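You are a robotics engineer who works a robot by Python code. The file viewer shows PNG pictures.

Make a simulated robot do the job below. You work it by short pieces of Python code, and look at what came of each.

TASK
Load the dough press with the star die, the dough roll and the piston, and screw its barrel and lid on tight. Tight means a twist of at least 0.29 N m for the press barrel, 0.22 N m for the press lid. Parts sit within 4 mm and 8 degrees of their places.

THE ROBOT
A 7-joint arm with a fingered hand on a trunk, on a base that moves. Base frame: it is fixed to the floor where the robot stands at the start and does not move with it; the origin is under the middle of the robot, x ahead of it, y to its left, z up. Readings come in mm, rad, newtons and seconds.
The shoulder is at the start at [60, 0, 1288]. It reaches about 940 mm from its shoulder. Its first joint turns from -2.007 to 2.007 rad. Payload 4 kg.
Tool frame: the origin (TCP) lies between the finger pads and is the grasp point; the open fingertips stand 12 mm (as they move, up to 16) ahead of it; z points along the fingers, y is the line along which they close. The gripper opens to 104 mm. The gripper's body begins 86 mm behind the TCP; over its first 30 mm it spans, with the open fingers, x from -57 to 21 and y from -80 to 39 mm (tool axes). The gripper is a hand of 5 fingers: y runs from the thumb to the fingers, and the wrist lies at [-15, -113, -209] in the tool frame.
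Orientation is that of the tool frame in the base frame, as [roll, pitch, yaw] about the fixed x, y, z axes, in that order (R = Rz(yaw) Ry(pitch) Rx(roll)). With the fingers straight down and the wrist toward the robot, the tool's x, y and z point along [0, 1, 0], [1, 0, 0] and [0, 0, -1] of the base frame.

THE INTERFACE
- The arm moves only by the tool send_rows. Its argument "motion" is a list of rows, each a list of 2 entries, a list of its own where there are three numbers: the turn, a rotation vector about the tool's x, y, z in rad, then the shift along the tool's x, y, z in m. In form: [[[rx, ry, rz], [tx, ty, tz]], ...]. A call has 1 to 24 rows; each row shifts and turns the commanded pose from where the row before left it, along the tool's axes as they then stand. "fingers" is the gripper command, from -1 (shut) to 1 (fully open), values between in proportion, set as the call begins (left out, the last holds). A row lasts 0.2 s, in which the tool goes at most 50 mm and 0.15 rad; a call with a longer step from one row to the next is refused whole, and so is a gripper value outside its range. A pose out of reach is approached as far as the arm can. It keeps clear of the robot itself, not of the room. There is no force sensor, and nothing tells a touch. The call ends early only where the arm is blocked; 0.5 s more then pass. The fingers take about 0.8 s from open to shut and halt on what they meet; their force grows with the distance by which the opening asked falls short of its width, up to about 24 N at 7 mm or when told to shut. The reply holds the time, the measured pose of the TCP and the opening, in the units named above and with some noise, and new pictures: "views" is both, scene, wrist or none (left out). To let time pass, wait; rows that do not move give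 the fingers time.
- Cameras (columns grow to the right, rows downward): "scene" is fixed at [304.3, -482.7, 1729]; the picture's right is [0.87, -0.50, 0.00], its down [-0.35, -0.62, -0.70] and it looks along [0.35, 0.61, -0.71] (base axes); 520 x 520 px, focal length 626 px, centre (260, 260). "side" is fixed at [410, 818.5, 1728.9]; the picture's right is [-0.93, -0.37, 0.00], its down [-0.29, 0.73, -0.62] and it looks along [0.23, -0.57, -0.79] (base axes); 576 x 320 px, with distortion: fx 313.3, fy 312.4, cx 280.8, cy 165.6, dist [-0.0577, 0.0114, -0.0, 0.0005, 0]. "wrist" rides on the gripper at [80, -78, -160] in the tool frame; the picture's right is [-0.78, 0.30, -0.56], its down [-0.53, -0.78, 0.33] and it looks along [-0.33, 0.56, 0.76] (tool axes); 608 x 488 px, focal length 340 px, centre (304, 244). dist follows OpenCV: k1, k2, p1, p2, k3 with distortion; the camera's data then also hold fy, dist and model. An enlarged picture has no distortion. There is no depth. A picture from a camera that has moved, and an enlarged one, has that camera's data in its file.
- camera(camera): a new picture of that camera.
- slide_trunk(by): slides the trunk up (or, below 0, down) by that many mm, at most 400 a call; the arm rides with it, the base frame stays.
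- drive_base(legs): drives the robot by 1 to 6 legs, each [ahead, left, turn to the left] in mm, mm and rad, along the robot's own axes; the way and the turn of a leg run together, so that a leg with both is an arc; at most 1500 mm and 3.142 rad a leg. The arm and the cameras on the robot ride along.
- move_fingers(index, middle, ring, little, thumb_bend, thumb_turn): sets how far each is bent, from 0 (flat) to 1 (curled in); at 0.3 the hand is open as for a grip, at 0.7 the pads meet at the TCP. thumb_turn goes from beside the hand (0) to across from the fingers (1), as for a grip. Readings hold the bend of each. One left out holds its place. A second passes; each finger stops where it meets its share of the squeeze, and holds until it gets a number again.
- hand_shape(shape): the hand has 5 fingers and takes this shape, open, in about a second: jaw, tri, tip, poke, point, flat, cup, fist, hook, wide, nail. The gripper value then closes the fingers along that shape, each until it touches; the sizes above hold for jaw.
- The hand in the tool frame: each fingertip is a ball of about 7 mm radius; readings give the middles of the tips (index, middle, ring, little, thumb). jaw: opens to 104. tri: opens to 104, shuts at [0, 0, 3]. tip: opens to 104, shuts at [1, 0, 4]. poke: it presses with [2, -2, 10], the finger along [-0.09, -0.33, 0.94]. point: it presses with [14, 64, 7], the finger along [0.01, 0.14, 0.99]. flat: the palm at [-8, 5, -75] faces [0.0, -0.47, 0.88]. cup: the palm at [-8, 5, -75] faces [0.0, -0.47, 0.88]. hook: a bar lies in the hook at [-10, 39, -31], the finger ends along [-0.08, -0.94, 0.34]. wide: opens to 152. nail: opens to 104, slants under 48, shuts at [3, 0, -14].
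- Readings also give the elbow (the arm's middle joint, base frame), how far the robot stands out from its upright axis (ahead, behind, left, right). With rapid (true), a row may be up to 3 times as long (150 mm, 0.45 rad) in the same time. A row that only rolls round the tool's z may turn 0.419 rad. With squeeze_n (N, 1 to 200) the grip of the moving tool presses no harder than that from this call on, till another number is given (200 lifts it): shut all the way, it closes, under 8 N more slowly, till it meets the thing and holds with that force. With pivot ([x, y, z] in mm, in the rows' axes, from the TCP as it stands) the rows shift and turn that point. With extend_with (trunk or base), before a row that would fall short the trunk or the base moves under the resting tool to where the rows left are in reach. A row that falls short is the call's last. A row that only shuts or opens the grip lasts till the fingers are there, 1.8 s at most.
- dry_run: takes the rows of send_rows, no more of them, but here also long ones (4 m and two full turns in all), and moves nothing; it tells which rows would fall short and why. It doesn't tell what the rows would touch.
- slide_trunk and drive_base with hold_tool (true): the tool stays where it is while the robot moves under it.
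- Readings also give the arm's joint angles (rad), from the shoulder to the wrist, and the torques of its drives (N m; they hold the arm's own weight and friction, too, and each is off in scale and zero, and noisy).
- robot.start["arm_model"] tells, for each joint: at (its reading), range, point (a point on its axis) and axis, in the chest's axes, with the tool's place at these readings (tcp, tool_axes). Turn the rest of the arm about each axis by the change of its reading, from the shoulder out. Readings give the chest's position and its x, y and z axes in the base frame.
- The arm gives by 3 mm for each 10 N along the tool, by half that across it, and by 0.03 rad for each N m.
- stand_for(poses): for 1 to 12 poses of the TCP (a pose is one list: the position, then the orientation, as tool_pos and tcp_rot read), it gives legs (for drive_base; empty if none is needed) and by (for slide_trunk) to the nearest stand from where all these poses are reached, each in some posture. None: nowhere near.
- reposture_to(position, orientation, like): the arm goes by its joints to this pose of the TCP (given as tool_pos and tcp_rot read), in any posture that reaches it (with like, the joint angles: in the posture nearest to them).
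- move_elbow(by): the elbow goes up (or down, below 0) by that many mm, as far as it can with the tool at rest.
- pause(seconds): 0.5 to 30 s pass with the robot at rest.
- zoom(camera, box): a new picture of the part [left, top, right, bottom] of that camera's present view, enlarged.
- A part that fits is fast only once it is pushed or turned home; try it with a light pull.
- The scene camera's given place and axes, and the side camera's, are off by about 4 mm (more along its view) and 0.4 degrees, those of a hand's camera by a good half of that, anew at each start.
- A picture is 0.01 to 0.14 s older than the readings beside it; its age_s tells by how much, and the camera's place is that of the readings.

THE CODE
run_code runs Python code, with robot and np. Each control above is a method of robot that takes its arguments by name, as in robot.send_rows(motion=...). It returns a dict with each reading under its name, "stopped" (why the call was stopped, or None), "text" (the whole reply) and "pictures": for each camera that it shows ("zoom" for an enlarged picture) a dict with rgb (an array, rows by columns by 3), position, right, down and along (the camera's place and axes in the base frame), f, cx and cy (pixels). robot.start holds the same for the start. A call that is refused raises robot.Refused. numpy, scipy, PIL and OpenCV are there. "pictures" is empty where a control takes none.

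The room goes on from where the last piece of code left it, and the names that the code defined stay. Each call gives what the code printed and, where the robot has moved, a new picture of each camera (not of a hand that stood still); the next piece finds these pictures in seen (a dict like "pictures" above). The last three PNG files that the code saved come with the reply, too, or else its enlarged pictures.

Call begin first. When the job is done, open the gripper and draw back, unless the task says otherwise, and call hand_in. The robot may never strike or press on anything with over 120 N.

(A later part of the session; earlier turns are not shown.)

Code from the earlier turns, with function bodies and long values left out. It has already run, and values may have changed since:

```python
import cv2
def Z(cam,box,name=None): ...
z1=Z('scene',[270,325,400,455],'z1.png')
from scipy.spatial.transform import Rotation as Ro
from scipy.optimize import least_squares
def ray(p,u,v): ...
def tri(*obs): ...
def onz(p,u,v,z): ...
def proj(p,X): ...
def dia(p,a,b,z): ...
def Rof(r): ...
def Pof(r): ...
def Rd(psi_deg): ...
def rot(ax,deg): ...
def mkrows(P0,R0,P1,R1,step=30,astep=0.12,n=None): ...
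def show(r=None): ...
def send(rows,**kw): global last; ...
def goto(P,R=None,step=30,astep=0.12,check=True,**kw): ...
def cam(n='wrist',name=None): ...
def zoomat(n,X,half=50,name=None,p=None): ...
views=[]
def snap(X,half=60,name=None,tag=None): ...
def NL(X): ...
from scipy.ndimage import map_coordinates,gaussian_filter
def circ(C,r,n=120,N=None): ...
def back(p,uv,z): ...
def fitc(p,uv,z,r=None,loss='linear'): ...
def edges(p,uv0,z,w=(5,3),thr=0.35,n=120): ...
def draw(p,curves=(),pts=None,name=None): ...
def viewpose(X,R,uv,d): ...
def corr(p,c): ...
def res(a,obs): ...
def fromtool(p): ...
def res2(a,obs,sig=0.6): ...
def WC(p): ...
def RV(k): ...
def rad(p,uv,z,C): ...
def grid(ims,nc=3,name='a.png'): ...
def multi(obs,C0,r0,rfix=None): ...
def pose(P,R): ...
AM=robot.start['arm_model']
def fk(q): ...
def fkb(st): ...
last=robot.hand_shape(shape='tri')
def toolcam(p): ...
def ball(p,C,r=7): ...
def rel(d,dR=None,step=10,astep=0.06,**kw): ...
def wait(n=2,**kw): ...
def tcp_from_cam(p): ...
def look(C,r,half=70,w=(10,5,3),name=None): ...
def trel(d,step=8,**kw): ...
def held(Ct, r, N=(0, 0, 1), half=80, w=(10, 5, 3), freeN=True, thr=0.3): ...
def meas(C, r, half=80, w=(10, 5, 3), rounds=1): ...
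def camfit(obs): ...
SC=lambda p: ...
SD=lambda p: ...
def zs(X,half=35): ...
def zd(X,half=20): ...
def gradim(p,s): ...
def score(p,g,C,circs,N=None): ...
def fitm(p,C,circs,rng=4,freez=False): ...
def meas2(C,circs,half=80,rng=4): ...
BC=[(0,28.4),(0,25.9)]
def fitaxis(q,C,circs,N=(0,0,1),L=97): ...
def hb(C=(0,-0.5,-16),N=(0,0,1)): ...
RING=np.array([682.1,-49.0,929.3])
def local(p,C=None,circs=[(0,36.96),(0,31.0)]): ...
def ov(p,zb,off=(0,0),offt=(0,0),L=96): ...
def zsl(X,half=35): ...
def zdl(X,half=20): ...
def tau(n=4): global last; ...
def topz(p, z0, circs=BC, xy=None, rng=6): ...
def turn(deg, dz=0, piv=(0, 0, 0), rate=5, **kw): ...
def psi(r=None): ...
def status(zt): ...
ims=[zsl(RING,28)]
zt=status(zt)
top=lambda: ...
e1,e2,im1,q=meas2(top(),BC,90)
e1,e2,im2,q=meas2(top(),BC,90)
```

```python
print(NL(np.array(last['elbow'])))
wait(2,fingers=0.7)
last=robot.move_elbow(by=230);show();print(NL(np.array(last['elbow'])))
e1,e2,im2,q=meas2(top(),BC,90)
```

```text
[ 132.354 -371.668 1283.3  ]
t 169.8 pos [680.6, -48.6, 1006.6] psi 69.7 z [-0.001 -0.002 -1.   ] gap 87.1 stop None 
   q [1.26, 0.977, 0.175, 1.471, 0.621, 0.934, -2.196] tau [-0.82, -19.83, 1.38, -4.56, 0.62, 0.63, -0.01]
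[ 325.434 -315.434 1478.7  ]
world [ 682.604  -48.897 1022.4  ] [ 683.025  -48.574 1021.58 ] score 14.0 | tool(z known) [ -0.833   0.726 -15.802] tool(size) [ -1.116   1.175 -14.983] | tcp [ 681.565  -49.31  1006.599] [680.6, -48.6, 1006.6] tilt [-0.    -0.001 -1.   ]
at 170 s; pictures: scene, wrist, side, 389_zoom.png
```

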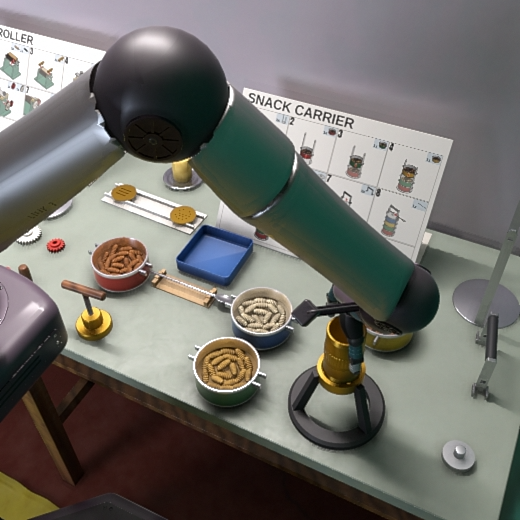

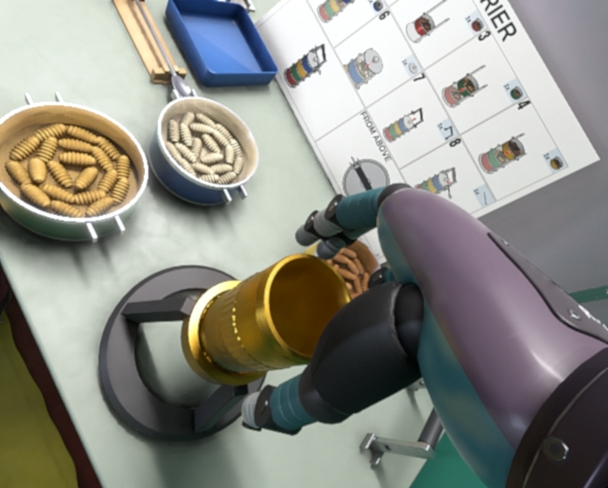

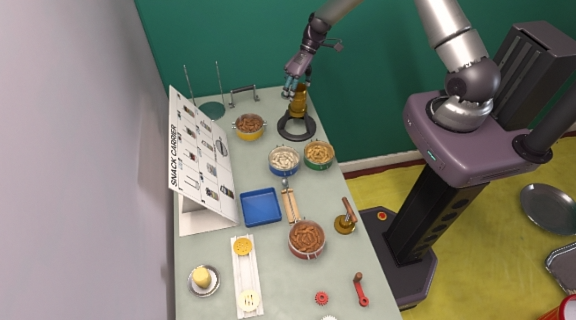

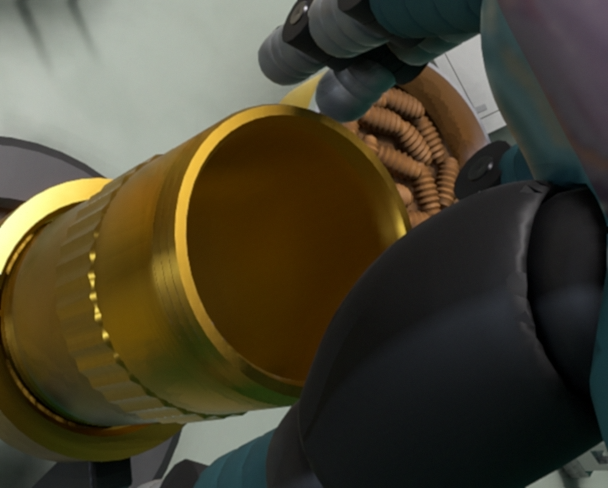

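```python
free=[]
def rec(n=2,store=None):
    T=tau(n);d=dict(q=np.array(last['joint angles']),tau=T,psi=psi(),st=last)
    if store is not None: store.append(d)
    return d
trel([-0.9,0.5,0])
turn(-25,rate=7);d=rec(2,free);d['dir']=-1
for i in range(4):
    turn(20);d=rec(3,free);d['dir']=1
for i in range(4):
    turn(-20);d=rec(3,free);d['dir']=-1
for d in free: print('%.1f'%d['psi'],d['dir'],d['q'],d['tau'])
e1,e2,im2,q=meas2(top(),BC,90);print(NL(np.array(last['elbow'])))
```

```text
94.7 -1 [ 1.206  1.066  0.182  1.272  0.405  1.206 -2.356] [ -0.27  -20.805   1.465  -4.53    0.535   0.615   0.03 ]
74.8 1 [ 1.243  0.993  0.162  1.431  0.585  0.991 -2.231] [ -0.433 -19.54    1.507  -4.373   0.517   0.583   0.033]
54.9 1 [ 1.286  0.923  0.188  1.593  0.764  0.749 -2.126] [ -0.48  -18.59    1.547  -4.007   0.45    0.52    0.033]
34.9 1 [ 1.333  0.873  0.25   1.738  0.977  0.487 -2.059] [ -0.433 -17.64    1.967  -3.86    0.33    0.447   0.03 ]
14.8 1 [ 1.47   0.874  0.468  1.861  1.337  0.133 -2.189] [ -0.483 -16.753   2.89   -3.383   0.06    0.59    0.04 ]
34.7 -1 [ 1.328  0.874  0.243  1.738  0.993  0.49  -2.072] [ -0.353 -17.707   1.783  -3.687   0.347   0.453   0.027]
55.0 -1 [ 1.288  0.93   0.19   1.588  0.759  0.754 -2.122] [ -0.337 -18.647   1.79   -4.007   0.49    0.463   0.017]
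74.8 -1 [ 1.237  0.995  0.157  1.428  0.592  0.998 -2.232] [ -0.427 -19.823   1.443  -4.37    0.54    0.573   0.04 ]
94.7 -1 [ 1.194  1.059  0.162  1.279  0.419  1.206 -2.365] [ -0.433 -20.607   1.387  -4.623   0.523   0.65    0.047]
world [ 682.538  -49.886 1022.4  ] [ 683.277  -48.416 1020.136] score 13.4 | tool(z known) [ -0.69   -0.134 -16.016] tool(size) [ -1.555   1.279 -13.761] | tcp [ 681.813  -49.887 1006.385] [682.3, -49.3, 1007.4] tilt [-0.002 -0.005 -1.   ]
[ 348.307 -316.21  1454.8  ]
at 196 s; pictures: scene, wrist, side, 428_zoom.png
```

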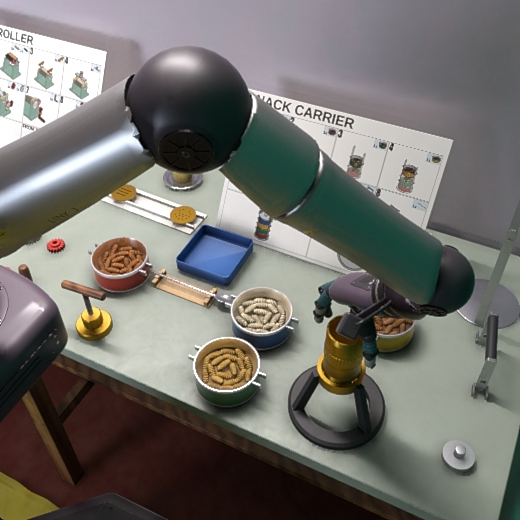

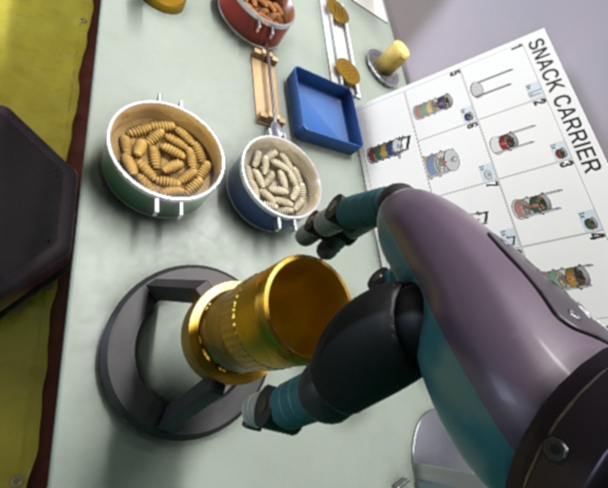

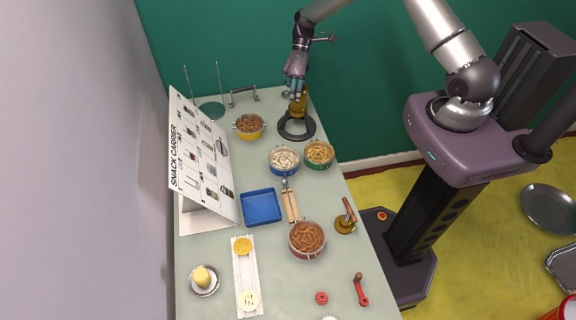

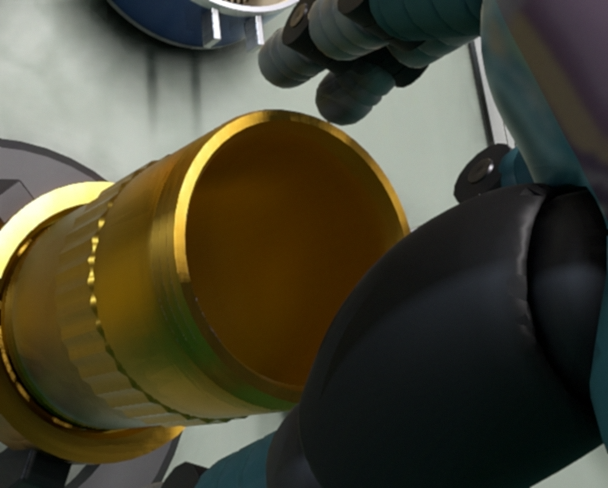

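```python
def chain(q):
    T=np.eye(4);pts=[];axs=[];Rs=[]
    for i in range(7):
        a=np.array(AM['axis'][i]);a=a/np.linalg.norm(a);pt=np.array(AM['point'][i]);pts.append(T[:3,:3]@pt+T[:3,3]);axs.append(T[:3,:3]@a)
        M=np.eye(4);M[:3,:3]=Ro.from_rotvec(a*(q[i]-AM['at'][i])).as_matrix();M[:3,3]=pt-M[:3,:3]@pt;T=T@M;Rs.append(T[:3,:3].copy())
    return np.array(pts),np.array(axs),Rs,T[:3,:3]@np.array(AM['tcp'])+T[:3,3]
def Yreg(q):
    pts,axs,Rs,P=chain(q);Y=np.zeros((7,28));up=np.array([0,0,1.])
    for i in range(7):
        for j in range(i,7): Y[i,3*j:3*j+3]=np.cross(up,axs[i])@Rs[j]
        Y[i,21+i]=1
    return Y
sig=np.array([0.2,0.2,0.12,0.1,0.025,0.025,0.02])
def fitgrav():
    global gth,gsc
    data=[(d['q'],d['tau'],1.0) for d in free]+[(np.array(v['state']['joint angles']),np.array(v['state']['joint torques']),0.35) for v in views]
    Ys=np.array([Yreg(q) for q,_,_ in data]);Ts=np.array([t for _,t,_ in data]);ws=np.array([w for _,_,w in data])
    def f(a): return np.r_[(((Ys@a[:28])*(1+a[28:])-Ts)/sig*ws[:,None]).ravel(),a[:28]*0.01,a[28:]/0.03]
    s=least_squares(f,np.zeros(35));gth=s.x[:28];gsc=1+s.x[28:]
    r=(Ys@gth)*gsc-Ts;print('scale',gsc,'rms free',r[:len(free)].std(0),'views',r[len(free):].std(0));print('hand moment',gth[18:21])
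fitgrav()
def wrench(d,at=None):
    q=d['q'];pts,axs,Rs,P=chain(q);A=np.array(d['st']['chest axes']).T
    if at is not None: P=P+A.T@(np.array(at)-Pof(d['st']))
    J=np.array([np.r_[np.cross(axs[i],(P-pts[i])/1000),axs[i]] for i in range(7)])
    dt=d['tau']/gsc-Yreg(q)@gth
    Jw=J/sig[:,None];H=np.linalg.inv(Jw.T@Jw+np.diag([1/30**2]*3+[1/0.3**2]*2+[1/3**2]));w=H@Jw.T@(dt/sig)
    return np.r_[A@w[:3],A@w[3:]],np.sqrt(H[5,5])
for d in free: print('%.0f'%d['psi'],*wrench(d))
```

```text
scale [1.    1.008 1.005 0.986 0.982 1.018 1.   ] rms free [0.067 0.108 0.074 0.06  0.014 0.025 0.008] views [0.243 0.457 0.21  0.192 0.054 0.061 0.038]
hand moment [ 0.487  0.016 -0.447]
95 [-0.552  0.041  0.259 -0.065 -0.149 -0.075] 0.059156291272604106
75 [ 0.402 -0.162 -0.309  0.064  0.098  0.063] 0.06114558775698227
55 [-0.075 -0.029 -0.141  0.028  0.008  0.018] 0.059840249232339125
35 [ 0.402  0.014 -0.193  0.013  0.04   0.026] 0.05590291396221051
15 [ 0.101 -0.191  0.213  0.068  0.053  0.049] 0.08719692509483977
35 [-0.366  0.094 -0.084 -0.012 -0.133 -0.049] 0.056180129355653224
55 [-0.02   0.26  -0.241 -0.038 -0.078 -0.034] 0.06013904303326939
75 [-0.012 -0.004  0.142 -0.02   0.003 -0.007] 0.06164358479269172
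95 [ 0.161 -0.071  0.035 -0.005  0.038  0.006] 0.05812299235091972
at 196 s; pictures: none, as the robot has not moved
```

```python
def ws(n=2,label=''):
    d=rec(n);w,s_=wrench(d);print(label,'psi %.1f'%d['psi'],'F',w[:3].round(1),'M',w[3:].round(2),'gap',last['finger_gap']);return w
def hz():
    global zt
    b_=zdl([*RING[:2],zt],12);zt=topz(b_,zt,rng=3);print('   top z %.1f'%zt);return zt
def stroke(steps=(40,40),sq=11,piv=(-0.3,0,0),lim=0.25,pitch=3.0,press=1.0):
    wait(1,fingers=0.3);wait(3,fingers=-1,squeeze_n=sq);rel([0,0,-press]);w=ws(1,'grip');tot=0
    for a_ in steps:
        turn(a_,pitch*a_/360,piv=piv);tot+=a_;w=ws(2,'turn')
        if w[5]<-lim or last['stopped']: break
    hz();return tot,w
def back_to(tot,press=1.0):
    wait(2,fingers=0.55);rel([0,0,press]);turn(-tot,rate=8);wait(1)
tot,w=stroke()
grid([zsl(RING,28),zsl(RING-[0,0,60],65)],2)
```

```text
grip psi 94.9 F [ 1.4 -0.1 -0.8] M [-0.19 -0.23 -0.14] gap 51.3
turn psi 54.9 F [ 1.4 -2.3 -0.2] M [-0.04 -0.03 -0.06] gap 50.7
turn psi 14.7 F [ 1.5 -2.2 -2.9] M [-0.08 -0.05 -0.11] gap 50.7
   top z 1021.2
at 207 s; pictures: scene, wrist, side, a.png
```

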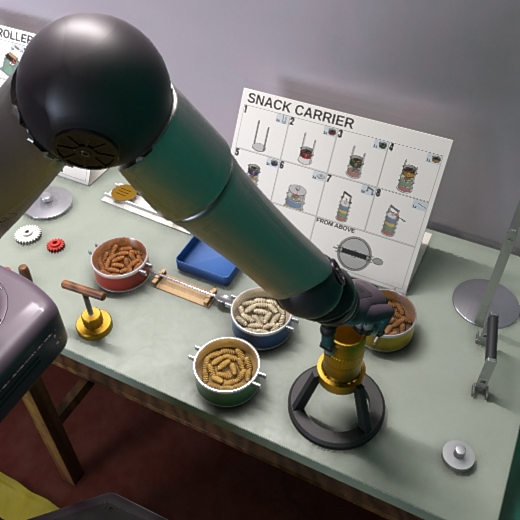

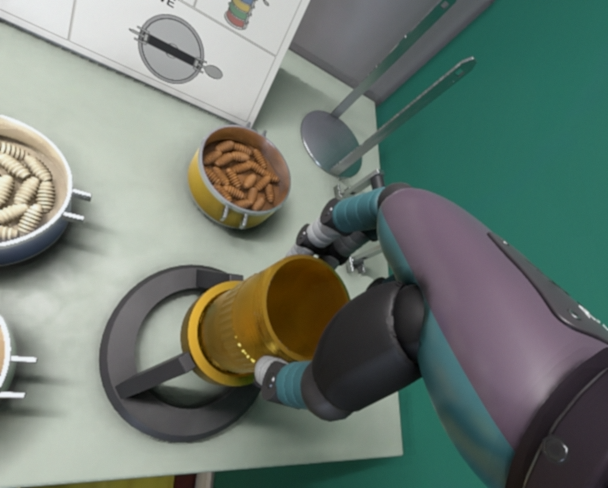

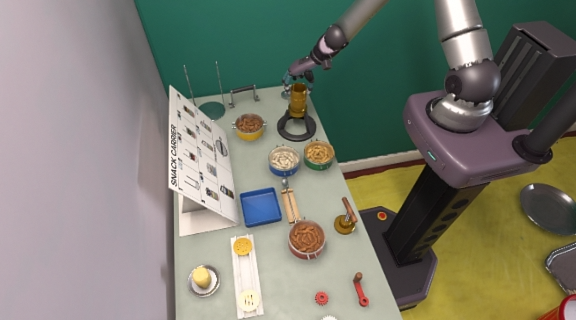

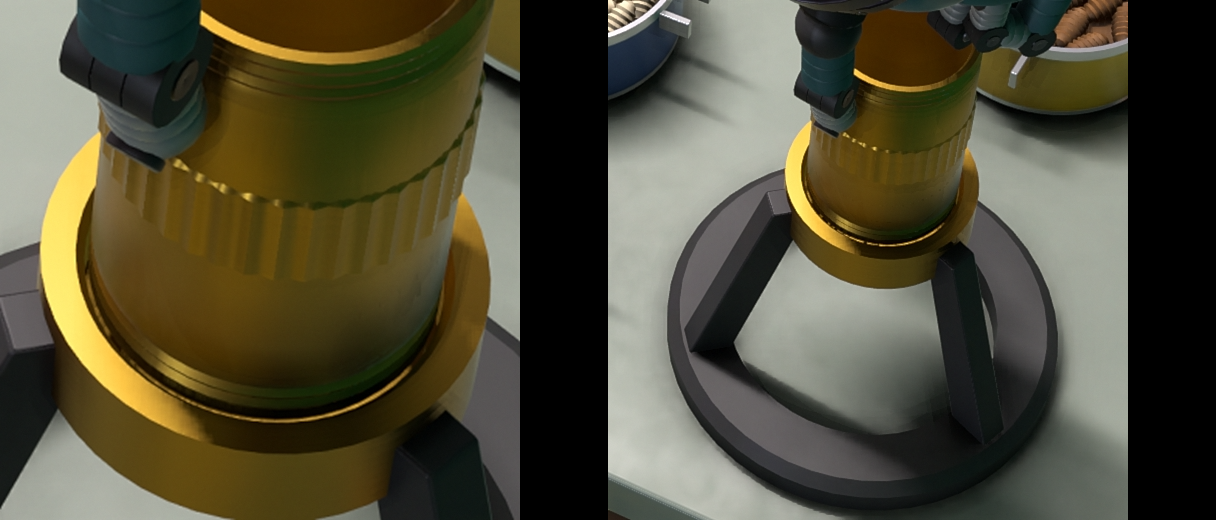

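```python
def standyaw(show_=False):
    q=SC(Z('scene',[270,325,400,455]));r0=SC(z1);o=[]
    g0=cv2.cvtColor(r0['rgb'],cv2.COLOR_RGB2GRAY).astype(np.float32);g1=cv2.cvtColor(q['rgb'],cv2.COLOR_RGB2GRAY).astype(np.float32)
    th=np.radians(np.arange(120,330,0.25));rr=np.arange(58,84,1.0)
    X=np.stack([RING[0]+np.outer(rr,np.cos(th)),RING[1]+np.outer(rr,np.sin(th)),np.full((len(rr),len(th)),830.)],-1).reshape(-1,3)
    uv=proj(q,X);A,B_=[map_coordinates(g,[uv[:,1],uv[:,0]],order=1).reshape(len(rr),-1) for g in (g0,g1)]
    A,B_=[np.gradient(gaussian_filter(np.log(x+10),1.5),axis=1) for x in (A,B_)]
    ss=np.arange(-160,161);c=[(A[:,160:-160]*np.roll(B_,-s_,1)[:,160:-160]).sum() for s_ in ss]
    y=ss[int(np.argmax(c))]*0.25;print('   stand yaw %.2f'%y);return y
standyaw()
for k in range(3):
    z_prev=zt;back_to(tot)
    tot,w=stroke(steps=(20,20,20,20))
    y=standyaw()
    if w[5]<-0.25 or abs(y)>1.5 or z_prev-zt<0.3 or last['stopped']: break
grid([zsl(RING,28),zsl(RING-[0,0,60],65)],2)
```

```text
stand yaw -1.50
grip psi 94.8 F [ 0.8 -1.6  0.4] M [ 0.01 -0.01  0.02] gap 50.6
turn psi 75.2 F [ 1.9 -1.4 -0.8] M [0.08 0.1  0.05] gap 50.9
turn psi 54.9 F [ 1.9 -0.5 -1. ] M [ 0.05  0.01 -0.  ] gap 50.7
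turn psi 34.7 F [ 2.  -1.9 -1.1] M [0.13 0.25 0.08] gap 49.5
turn psi 15.0 F [-0.4  0.7 -0.4] M [-0.07 -0.15 -0.11] gap 49.5
   top z 1020.5
   stand yaw -1.50
grip psi 94.9 F [-0.  -0.  -0.3] M [-0.17  0.    0.02] gap 50.2
turn psi 75.0 F [0.4 0.6 1.3] M [0.05 0.13 0.06] gap 50.5
turn psi 54.7 F [-0.3  0.9  1.1] M [0.09 0.14 0.06] gap 50.4
turn psi 35.0 F [-2.4  0.7  2. ] M [-0.01  0.01 -0.05] gap 50.3
turn psi 14.7 F [1.1 2.2 2.2] M [0.19 0.15 0.07] gap 50.3
   top z 1019.9
   stand yaw -1.50
grip psi 95.0 F [ 1.8 -1.  -2.7] M [-0.08  0.05  0.04] gap 50.2
turn psi 74.8 F [ 1.3 -2.6 -0.9] M [-0.1  -0.02 -0.08] gap 49.7
turn psi 55.0 F [-1.3  0.4 -0.4] M [-0.11 -0.06 -0.09] gap 49.7
turn psi 34.9 F [-0.2  0.3 -0.7] M [0.08 0.09 0.01] gap 49.5
turn psi 15.0 F [-1.   1.1 -1.3] M [ 0.   -0.04 -0.06] gap 49.2
   top z 1019.4
   stand yaw -1.50
at 264 s; pictures: scene, wrist, side, a.png
```

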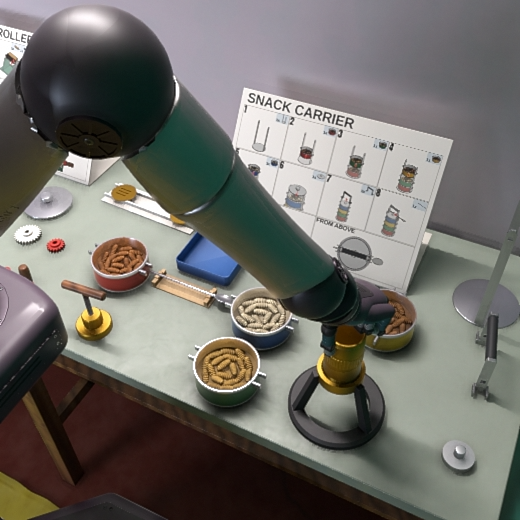

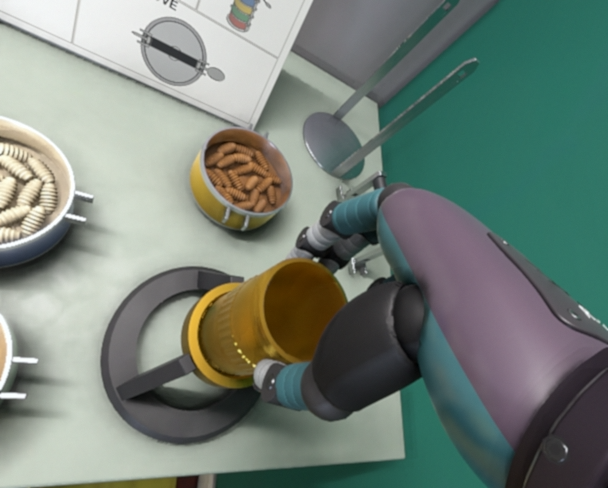

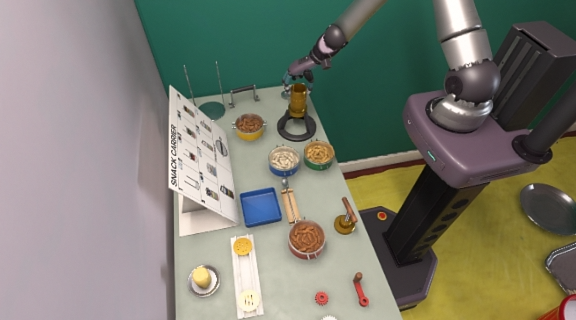

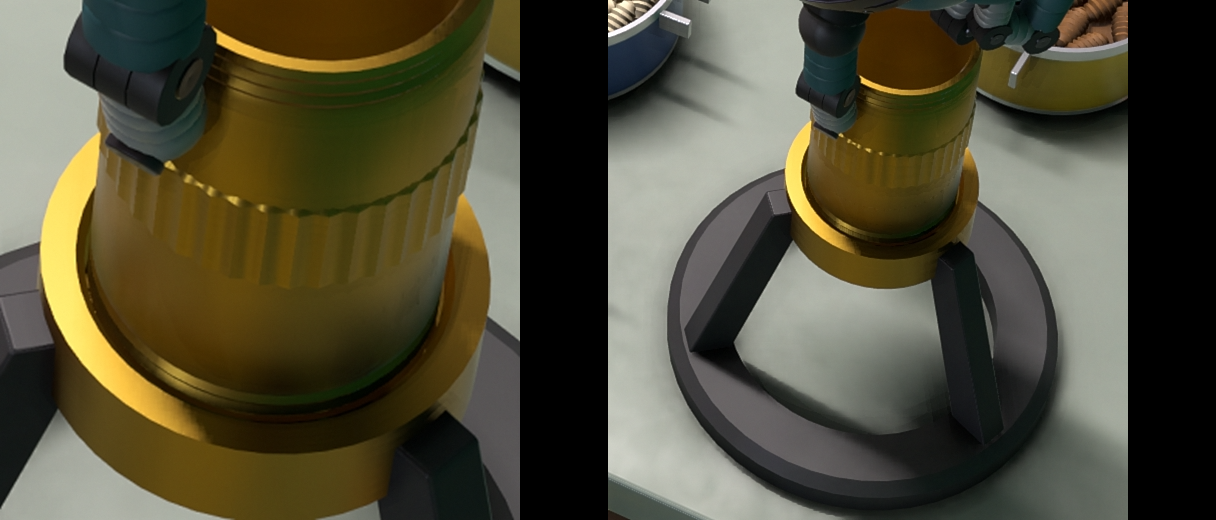

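```python
def recentre(gain=0.6,target=(-0.4,0.0),ztop=-15.5):
    p=cam();z=zoomat('wrist',top(),90,None,WC(p));q=WC(z);C1,C2,sc_=fitm(q,top(),BC,3);P,R=tcp_from_cam(z)
    e=R.T@((C1+C2)/2-P);print('   in tool',e.round(1),'tilt',R[:,2].round(3))
    d=np.clip((e-[*target,ztop])*gain,-1.5,1.5)
    if np.abs(d).max()>0.3: trel(d)
for k in range(5):
    z_prev=zt;back_to(tot);recentre()
    tot,w=stroke(steps=(20,20,20,20),pitch=2.7)
    y=standyaw()
    if w[5]<-0.25 or abs(y+1.5)>1.0 or z_prev-zt<0.3 or last['stopped']: break
grid([zsl(RING,28),zsl(RING-[0,0,60],65)],2)
```

```text
in tool [  1.1  -0.9 -12.7] tilt [-0.016 -0.014 -1.   ]
grip psi 94.7 F [-0.9 -1.9 -0.6] M [0.01 0.13 0.02] gap 50.4
turn psi 75.1 F [-0.6  0.  -1. ] M [0.06 0.08 0.01] gap 50.2
turn psi 54.7 F [-0.8 -2.1 -0.9] M [0.06 0.08 0.02] gap 50.1
turn psi 35.0 F [-1.8 -1.7  1.6] M [ 0.07  0.03 -0.01] gap 49.6
turn psi 14.9 F [-0.9  1.1  1.7] M [ 0.03 -0.08 -0.04] gap 49.5
   top z 1018.7
   stand yaw -1.50
   in tool [  0.4  -0.7 -13. ] tilt [-0.008 -0.013 -1.   ]
grip psi 94.9 F [-1.3 -1.5 -2.7] M [-0.01 -0.05 -0.02] gap 50.3
turn psi 74.8 F [-1.5 -2.3 -1.5] M [ 0.04  0.07 -0.  ] gap 50.3
turn psi 55.0 F [-0.2 -2.2 -1.3] M [0.14 0.21 0.09] gap 50.3
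turn psi 34.7 F [-1.3 -0.1 -0.9] M [ 0.01  0.05 -0.02] gap 50.3
turn psi 15.0 F [-1.1  0.7 -0.3] M [-0.02  0.07 -0.03] gap 50.1
   top z 1018.0
   stand yaw -1.50
   in tool [  0.5  -0.6 -14. ] tilt [-0.013 -0.014 -1.   ]
grip psi 95.0 F [ 1.1 -3.  -2.5] M [-0.04  0.02  0.02] gap 50.1
turn psi 75.1 F [ 0.4 -3.  -2.2] M [-0.12 -0.1  -0.11] gap 50.3
turn psi 54.8 F [-0.  -3.4 -0.5] M [-0.04  0.04 -0.05] gap 49.9
turn psi 34.9 F [-1.4 -2.4 -1.3] M [0.05 0.15 0.02] gap 49.9
turn psi 14.8 F [-1.9 -1.7 -0.7] M [-0.05 -0.   -0.09] gap 49.8
   top z 1017.4
   stand yaw -1.50
   in tool [  0.3  -0.1 -14.8] tilt [-0.003 -0.005 -1.   ]
grip psi 94.9 F [ 1.2 -0.3 -0.8] M [-0.02 -0.05 -0.04] gap 50.6
turn psi 75.0 F [-1.4 -2.1 -0.9] M [-0.01  0.04 -0.01] gap 50.5
turn psi 55.1 F [-3.1 -1.8 -0.4] M [-0.05 -0.05 -0.1 ] gap 50.5
turn psi 34.8 F [-3.2 -1.8  1.1] M [-0.04 -0.11 -0.05] gap 50.7
turn psi 14.9 F [-1.4  0.4  1.7] M [0.1  0.14 0.05] gap 49.8
   top z 1016.7
   stand yaw -1.50
   in tool [ -0.5  -0.7 -14.1] tilt [-0.004 -0.005 -1.   ]
grip psi 94.9 F [ 1.2 -2.2 -1.8] M [-0.1  -0.04 -0.06] gap 50.5
turn psi 75.0 F [ 1.6 -1.5 -1.2] M [-0.08 -0.06 -0.09] gap 50.4
turn psi 54.7 F [-1.6 -2.4 -3.1] M [-0.01  0.01 -0.04] gap 50.3
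turn psi 34.8 F [-2.8 -0.3 -0.5] M [ 0.01  0.06 -0.02] gap 49.7
turn psi 14.9 F [-1.6  0.  -0.8] M [-0.01  0.1  -0.03] gap 49.6
   top z 1016.1
   stand yaw -1.50
at 359 s; pictures: scene, wrist, side, a.png
```

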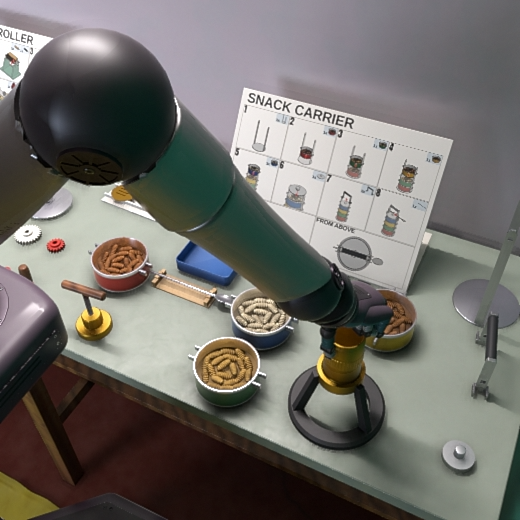

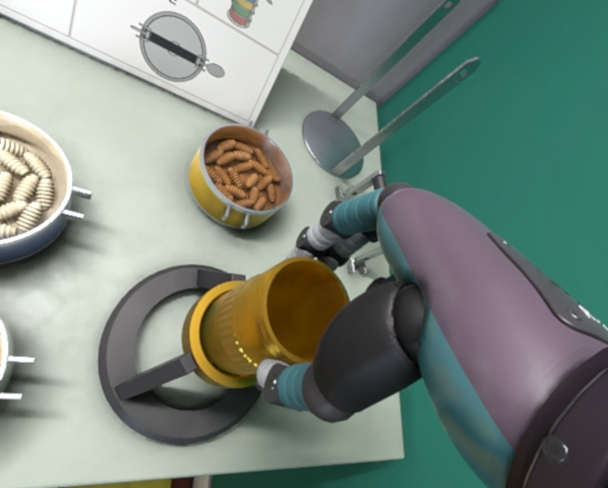

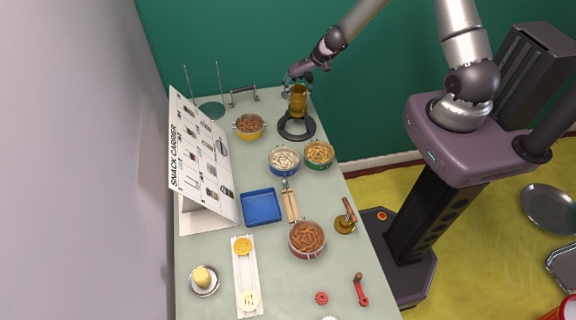

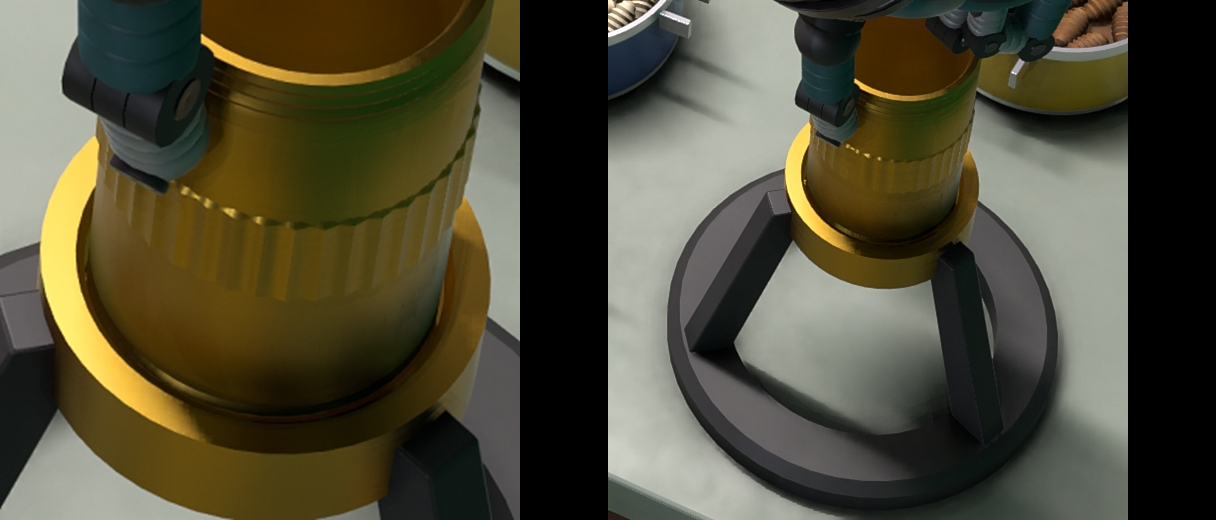

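```python
for k in range(5):
    z_prev=zt;back_to(tot);recentre()
    tot,w=stroke(steps=(10,)*8,pitch=3.0,lim=0.22)
    y=standyaw()
    if w[5]<-0.22 or abs(y+1.5)>1.0 or z_prev-zt<0.3 or last['stopped']: break
print(tot)
grid([zsl(RING,28),zsl(RING-[0,0,60],65)],2)
```

```text
in tool [ -0.7  -0.4 -13.8] tilt [-0.007 -0.008 -1.   ]
grip psi 95.1 F [-0.4 -0.4 -0.3] M [-0.11 -0.02 -0.02] gap 50.3
turn psi 84.9 F [ 1.5 -1.5 -1. ] M [0.07 0.12 0.03] gap 50.3
turn psi 75.0 F [-0.8 -2.3 -1.2] M [0.07 0.13 0.02] gap 50.1
turn psi 64.8 F [ 1.6 -1.2 -0.9] M [0.07 0.15 0.05] gap 50.1
turn psi 55.0 F [-1.4 -0.8 -0.9] M [0.12 0.07 0.04] gap 49.8
turn psi 44.8 F [-2.5 -0.6 -0.7] M [ 0.02  0.05 -0.03] gap 49.8
turn psi 35.1 F [-4.  -0.5 -0.3] M [ 0.05  0.04 -0.01] gap 49.8
turn psi 25.0 F [-3.5 -1.   1.3] M [-0.03 -0.03 -0.06] gap 49.7
turn psi 14.8 F [-2.5 -0.   1.5] M [0.19 0.21 0.11] gap 49.7
   top z 1015.4
   stand yaw -1.50
   in tool [  0.2  -0.6 -14.3] tilt [-0.001 -0.003 -1.   ]
grip psi 94.9 F [ 1.5 -0.7 -0.5] M [-0.09 -0.11 -0.09] gap 51.1
turn psi 84.8 F [ 2.4 -1.2 -0.8] M [-0.04 -0.01 -0.06] gap 50.8
turn psi 75.0 F [ 2.  -1.3 -0.7] M [-0.07 -0.03 -0.07] gap 50.9
turn psi 64.9 F [ 3.1 -1.2 -0.8] M [0.09 0.22 0.07] gap 50.5
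turn psi 54.7 F [ 2.9 -1.  -0.6] M [ 0.03  0.04 -0.01] gap 50.7
turn psi 44.8 F [ 1.5 -1.5 -0.9] M [-0.09 -0.17 -0.12] gap 50.3
turn psi 35.0 F [ 0.4 -2.7 -0.5] M [-0.    0.04 -0.03] gap 50.1
turn psi 24.9 F [-0.6  0.1 -0.8] M [0.14 0.16 0.05] gap 50.1
turn psi 15.2 F [-0.7  0.9  1.3] M [0.11 0.08 0.02] gap 50.1
   top z 1014.6
   stand yaw -1.50
   in tool [ -0.3   0.5 -13.8] tilt [-0.005 -0.002 -1.   ]
grip psi 94.8 F [-0.3 -0.1 -0.7] M [0.01 0.01 0.02] gap 50.4
turn psi 85.0 F [-1.   1.  -2.4] M [-0.01 -0.07 -0.08] gap 50.1
turn psi 74.8 F [-2.1  1.1 -1.2] M [ 0.05  0.03 -0.03] gap 50.1
turn psi 65.0 F [-2.1  2.2 -1.3] M [ 0.01 -0.05 -0.07] gap 50.1
turn psi 54.8 F [-3.   2.6 -0.9] M [ 0.01 -0.05 -0.08] gap 50.1
turn psi 44.9 F [-2.5  1.4 -1.1] M [ 0.   -0.05 -0.07] gap 50.1
turn psi 34.9 F [-1.6  1.7 -1.2] M [ 0.06 -0.02 -0.02] gap 50.1
turn psi 24.9 F [-2.8  2.5 -1.3] M [ 0.04 -0.01 -0.04] gap 50.1
turn psi 14.9 F [-0.7  4.2 -2.5] M [-0.04 -0.21 -0.14] gap 50.3
   top z 1013.9
   stand yaw -1.50
   in tool [  0.6  -0.9 -14.2] tilt [ 0.     0.009 -1.   ]
grip psi 94.7 F [-1.1 -1.8 -2.6] M [ 0.06 -0.   -0.03] gap 49.4
turn psi 84.9 F [-0.1 -2.1 -3.2] M [-0.06  0.05 -0.02] gap 48.9
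turn psi 75.0 F [-1.9 -2.1 -0.8] M [-0.08  0.01 -0.09] gap 49.4
turn psi 64.8 F [-1.9 -2.4 -1.4] M [-0.02  0.01 -0.06] gap 49.8
turn psi 54.9 F [-1.7 -2.5 -1.2] M [-0.02  0.01 -0.07] gap 49.8
turn psi 45.1 F [-0.5 -3.4 -1.8] M [ 0.1  -0.01 -0.14] gap 49.4
turn psi 35.4 F [-0.4 -2.3 -0.8] M [-0.07  0.15 -0.31] gap 49.0
   top z 1013.5
   stand yaw -1.50
60
at 457 s; pictures: scene, wrist, side, a.png
```

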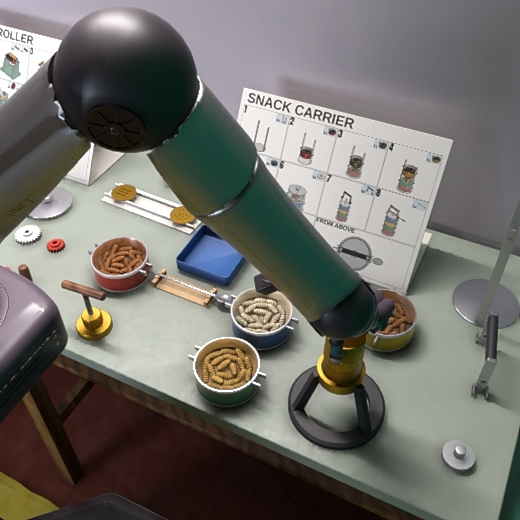

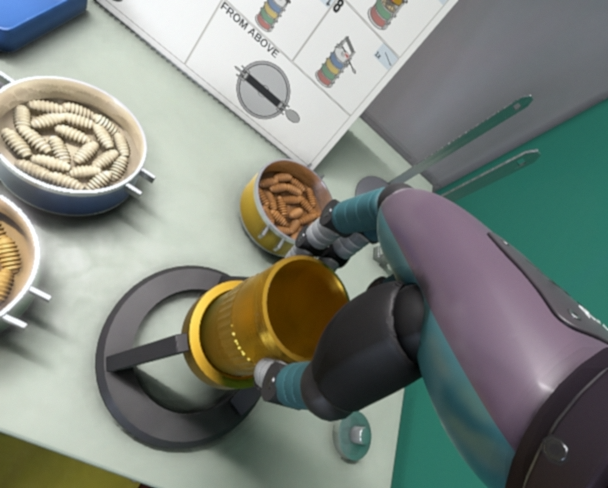

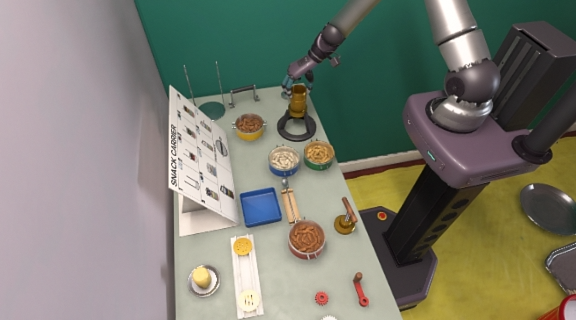

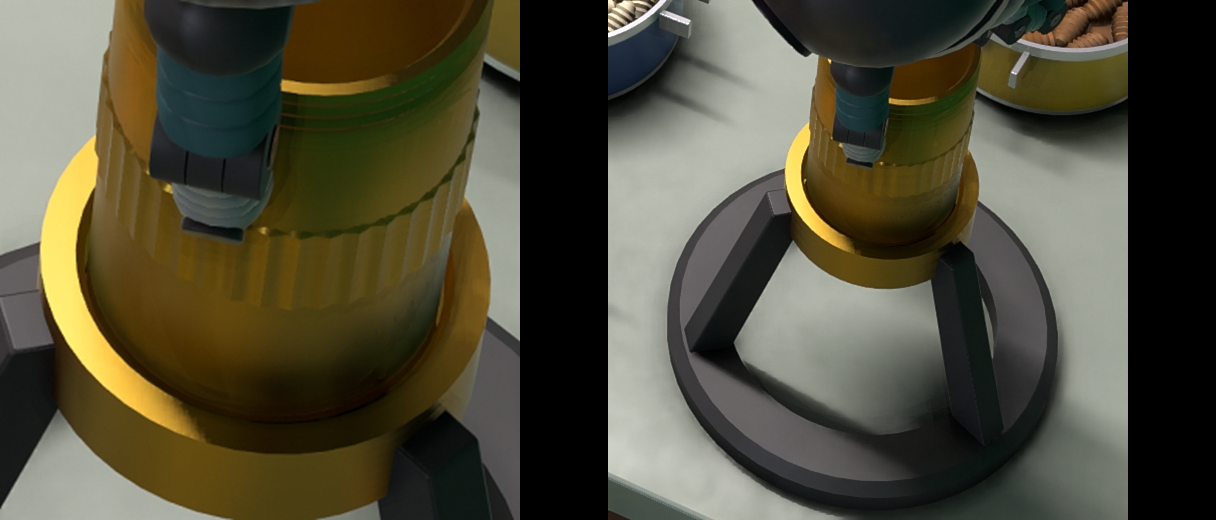

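```python
back_to(35);recentre()
w0=ws(6,'open')
wait(1,fingers=0.3);wait(3,fingers=-1,squeeze_n=18);rel([0,0,-2.5]);w=ws(3,'grip');tot=0
ims=[zsl(RING,28)]
for i in range(8):
    turn(3,0,piv=(-0.3,0,0));tot+=3;w=ws(4,'turn');y=standyaw()
    if w[5]<-0.48 or abs(y+1.5)>1.0 or last['stopped']: break
hz();print(last['fingertips'])
ims.append(zsl(RING,28));grid(ims,2)
```

```text
in tool [ -0.3  -0.2 -16.4] tilt [ 0.004  0.012 -1.   ]
open psi 69.9 F [ 0.3 -0.2 -0.2] M [0.05 0.06 0.05] gap 83.3
grip psi 69.9 F [-0.3  0.1 -4.1] M [0.03 0.06 0.  ] gap 47.6
turn psi 67.6 F [ 0.1 -0.4 -3. ] M [ 0.09  0.26 -0.12] gap 47.3
   stand yaw -1.50
turn psi 64.8 F [-3.1  0.6 -2.7] M [ 0.04  0.06 -0.35] gap 47.2
   stand yaw -1.50
turn psi 61.4 F [-1.   0.8 -3.2] M [ 0.03  0.01 -0.31] gap 46.8
   stand yaw -1.50
turn psi 58.1 F [ 1.4 -1.7 -3. ] M [-0.13 -0.04 -0.22] gap 47.0
   stand yaw -1.50
turn psi 55.4 F [ 4.3 -3.1 -4.1] M [ 0.06  0.21 -0.15] gap 47.2
   stand yaw -1.50
turn psi 53.0 F [ 2.9 -2.3 -4. ] M [ 0.13  0.14 -0.36] gap 47.0
   stand yaw -1.50
turn psi 50.0 F [ 3.4 -2.9 -3.8] M [-0.06  0.05 -0.56] gap 47.0
   stand yaw -1.50
   top z 1013.5
[[8.3, 29.9, 3.5], [-7.8, 32.5, 3.1], [-24.7, -4.4, -64.7], [-37.0, -6.3, -71.7], [0.7, -34.4, 3.2]]
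at 490 s; pictures: scene, wrist, side, a.png
```

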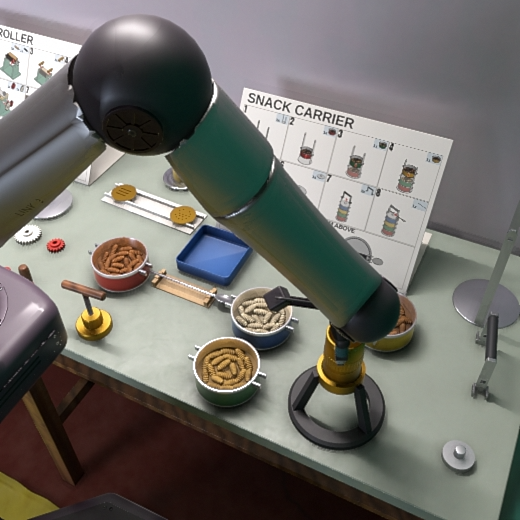

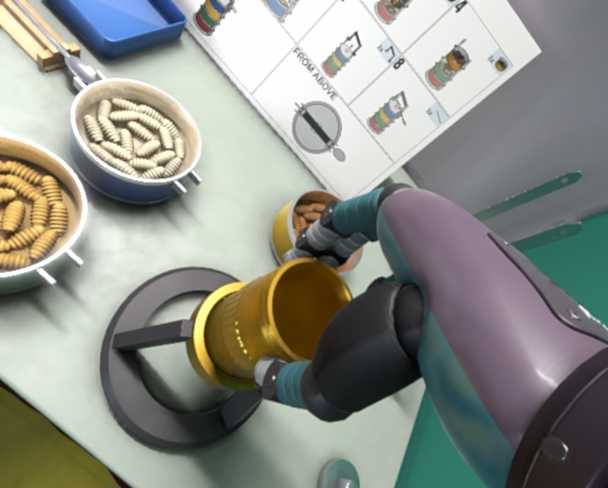

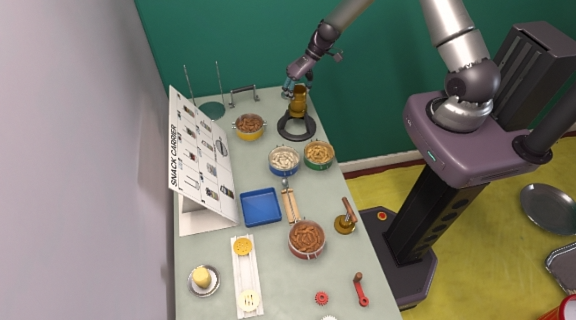

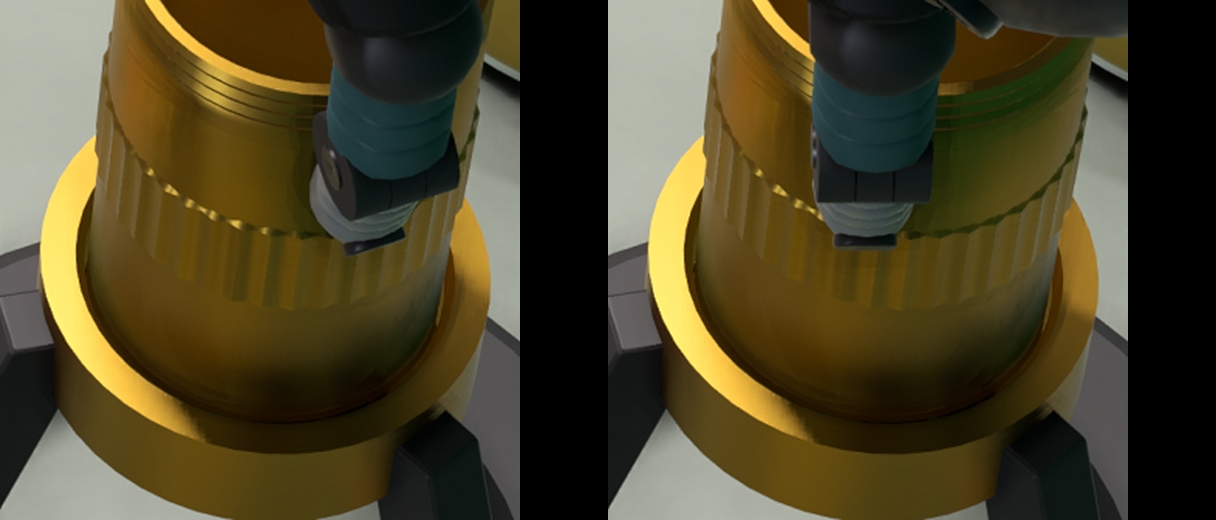

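```python
def knurl(z=None,r=29.2,ths=(150,290)):
    q=zsl(RING+[0,0,35],25);g=q['rgb'].astype(float).sum(2)
    th=np.radians(np.arange(*ths,0.1));zz=np.arange(958,966,0.5)
    X=np.stack([np.tile(RING[0]+r*np.cos(th),(len(zz),1)),np.tile(RING[1]+r*np.sin(th),(len(zz),1)),np.tile(zz[:,None],(1,len(th)))],-1).reshape(-1,3)
    uv=proj(q,X);v=map_coordinates(g,[uv[:,1],uv[:,0]],order=1).reshape(len(zz),-1).mean(0);v=np.log(v)-gaussian_filter(np.log(v),50)
    ns=np.arange(24,72);A=[(v*np.hanning(len(v))*np.exp(-1j*n*th)).sum() for n in ns];i=int(np.argmax(np.abs(A)))
    print('   ribs',ns[i],'phase deg %.2f'%(-np.degrees(np.angle(A[i]))/ns[i]),'amp %.1f'%abs(A[i]));return q
w=ws(8,'hold');ims=[knurl()]
for i in range(3):
    turn(3,0,piv=(-0.3,0,0));tot+=3;d=dict(q=np.array(last['joint angles']),tau=np.array(last['joint torques']),st=last);print('at once',wrench(d)[0].round(2))
    w=ws(6,'turn');ims.append(knurl());y=standyaw()
    if w[5]<-0.6 or abs(y+1.5)>1.0: break
grid(ims,2)
```

```text
hold psi 49.9 F [ 3.1 -2.7 -3.8] M [-0.1   0.06 -0.54] gap 46.3
   ribs 31 phase deg 5.20 amp 18.5
at once [ 2.66 -2.16 -4.36 -0.07 -0.08 -0.72]
turn psi 47.0 F [ 3.1 -2.5 -3.8] M [-0.06  0.07 -0.6 ] gap 46.6
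   ribs 31 phase deg 3.11 amp 17.1
   stand yaw -1.50
at 498 s; pictures: scene, wrist, side, a.png
```

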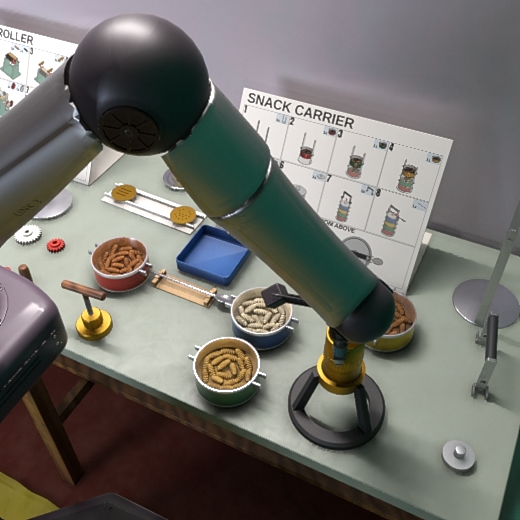

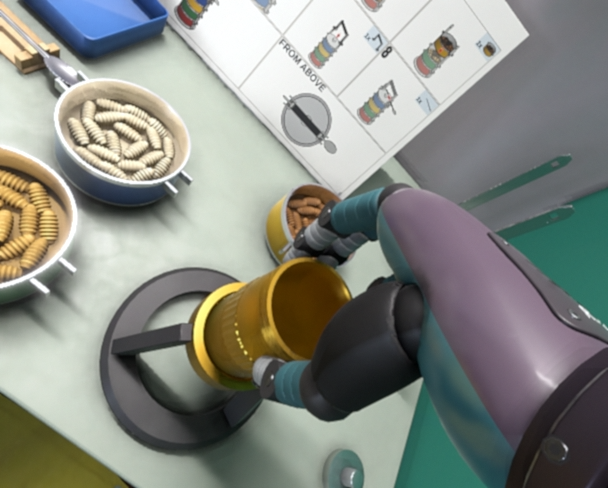

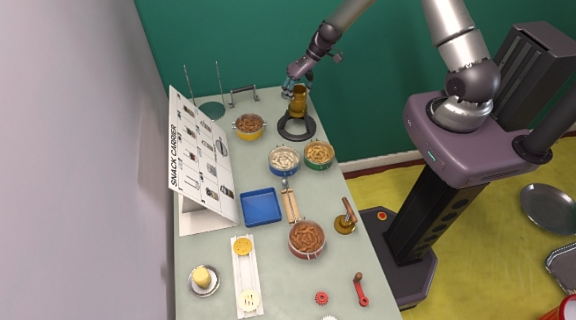

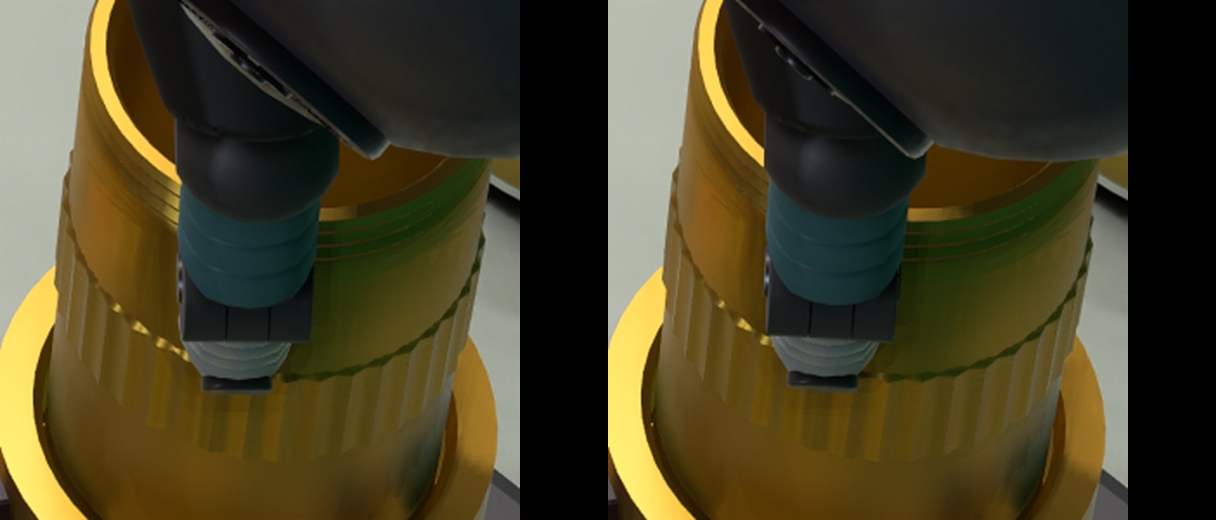

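```python
p0=psi();wait(3,fingers=0.6);w=ws(6,'open');print('spring back deg',p0-psi(),'-> Nm',np.radians(p0-psi())/0.03);knurl()
rel([0,0,75],step=15);wait(1);hz()
e1,e2,im1,q=meas2(top(),BC,80)
BTOP=top().copy();print(BTOP)
grid([im1,ov(zsl(RING+[0,0,40],55),918.3,L=95.5)],2)
```

```text
open psi 45.6 F [ 0.4 -0.1 -0.1] M [0.04 0.08 0.04] gap 83.5
spring back deg 1.4321079682039297 -> Nm 0.8331666429734946
   ribs 37 phase deg 2.75 amp 24.6
   top z 1013.5
world [ 681.383  -49.679 1014.   ] [ 682.237  -49.807 1012.346] score 19.5 | tool(z known) [-0.718 -1.296 54.58 ] tool(size) [-1.424 -0.804 56.237] | tcp [ 681.582  -48.717 1068.592] [682.4, -48.7, 1069.6] tilt [ 0.004  0.009 -1.   ]
[ 682.1  -49.  1014. ]
at 504 s; pictures: scene, wrist, side, a.png
```

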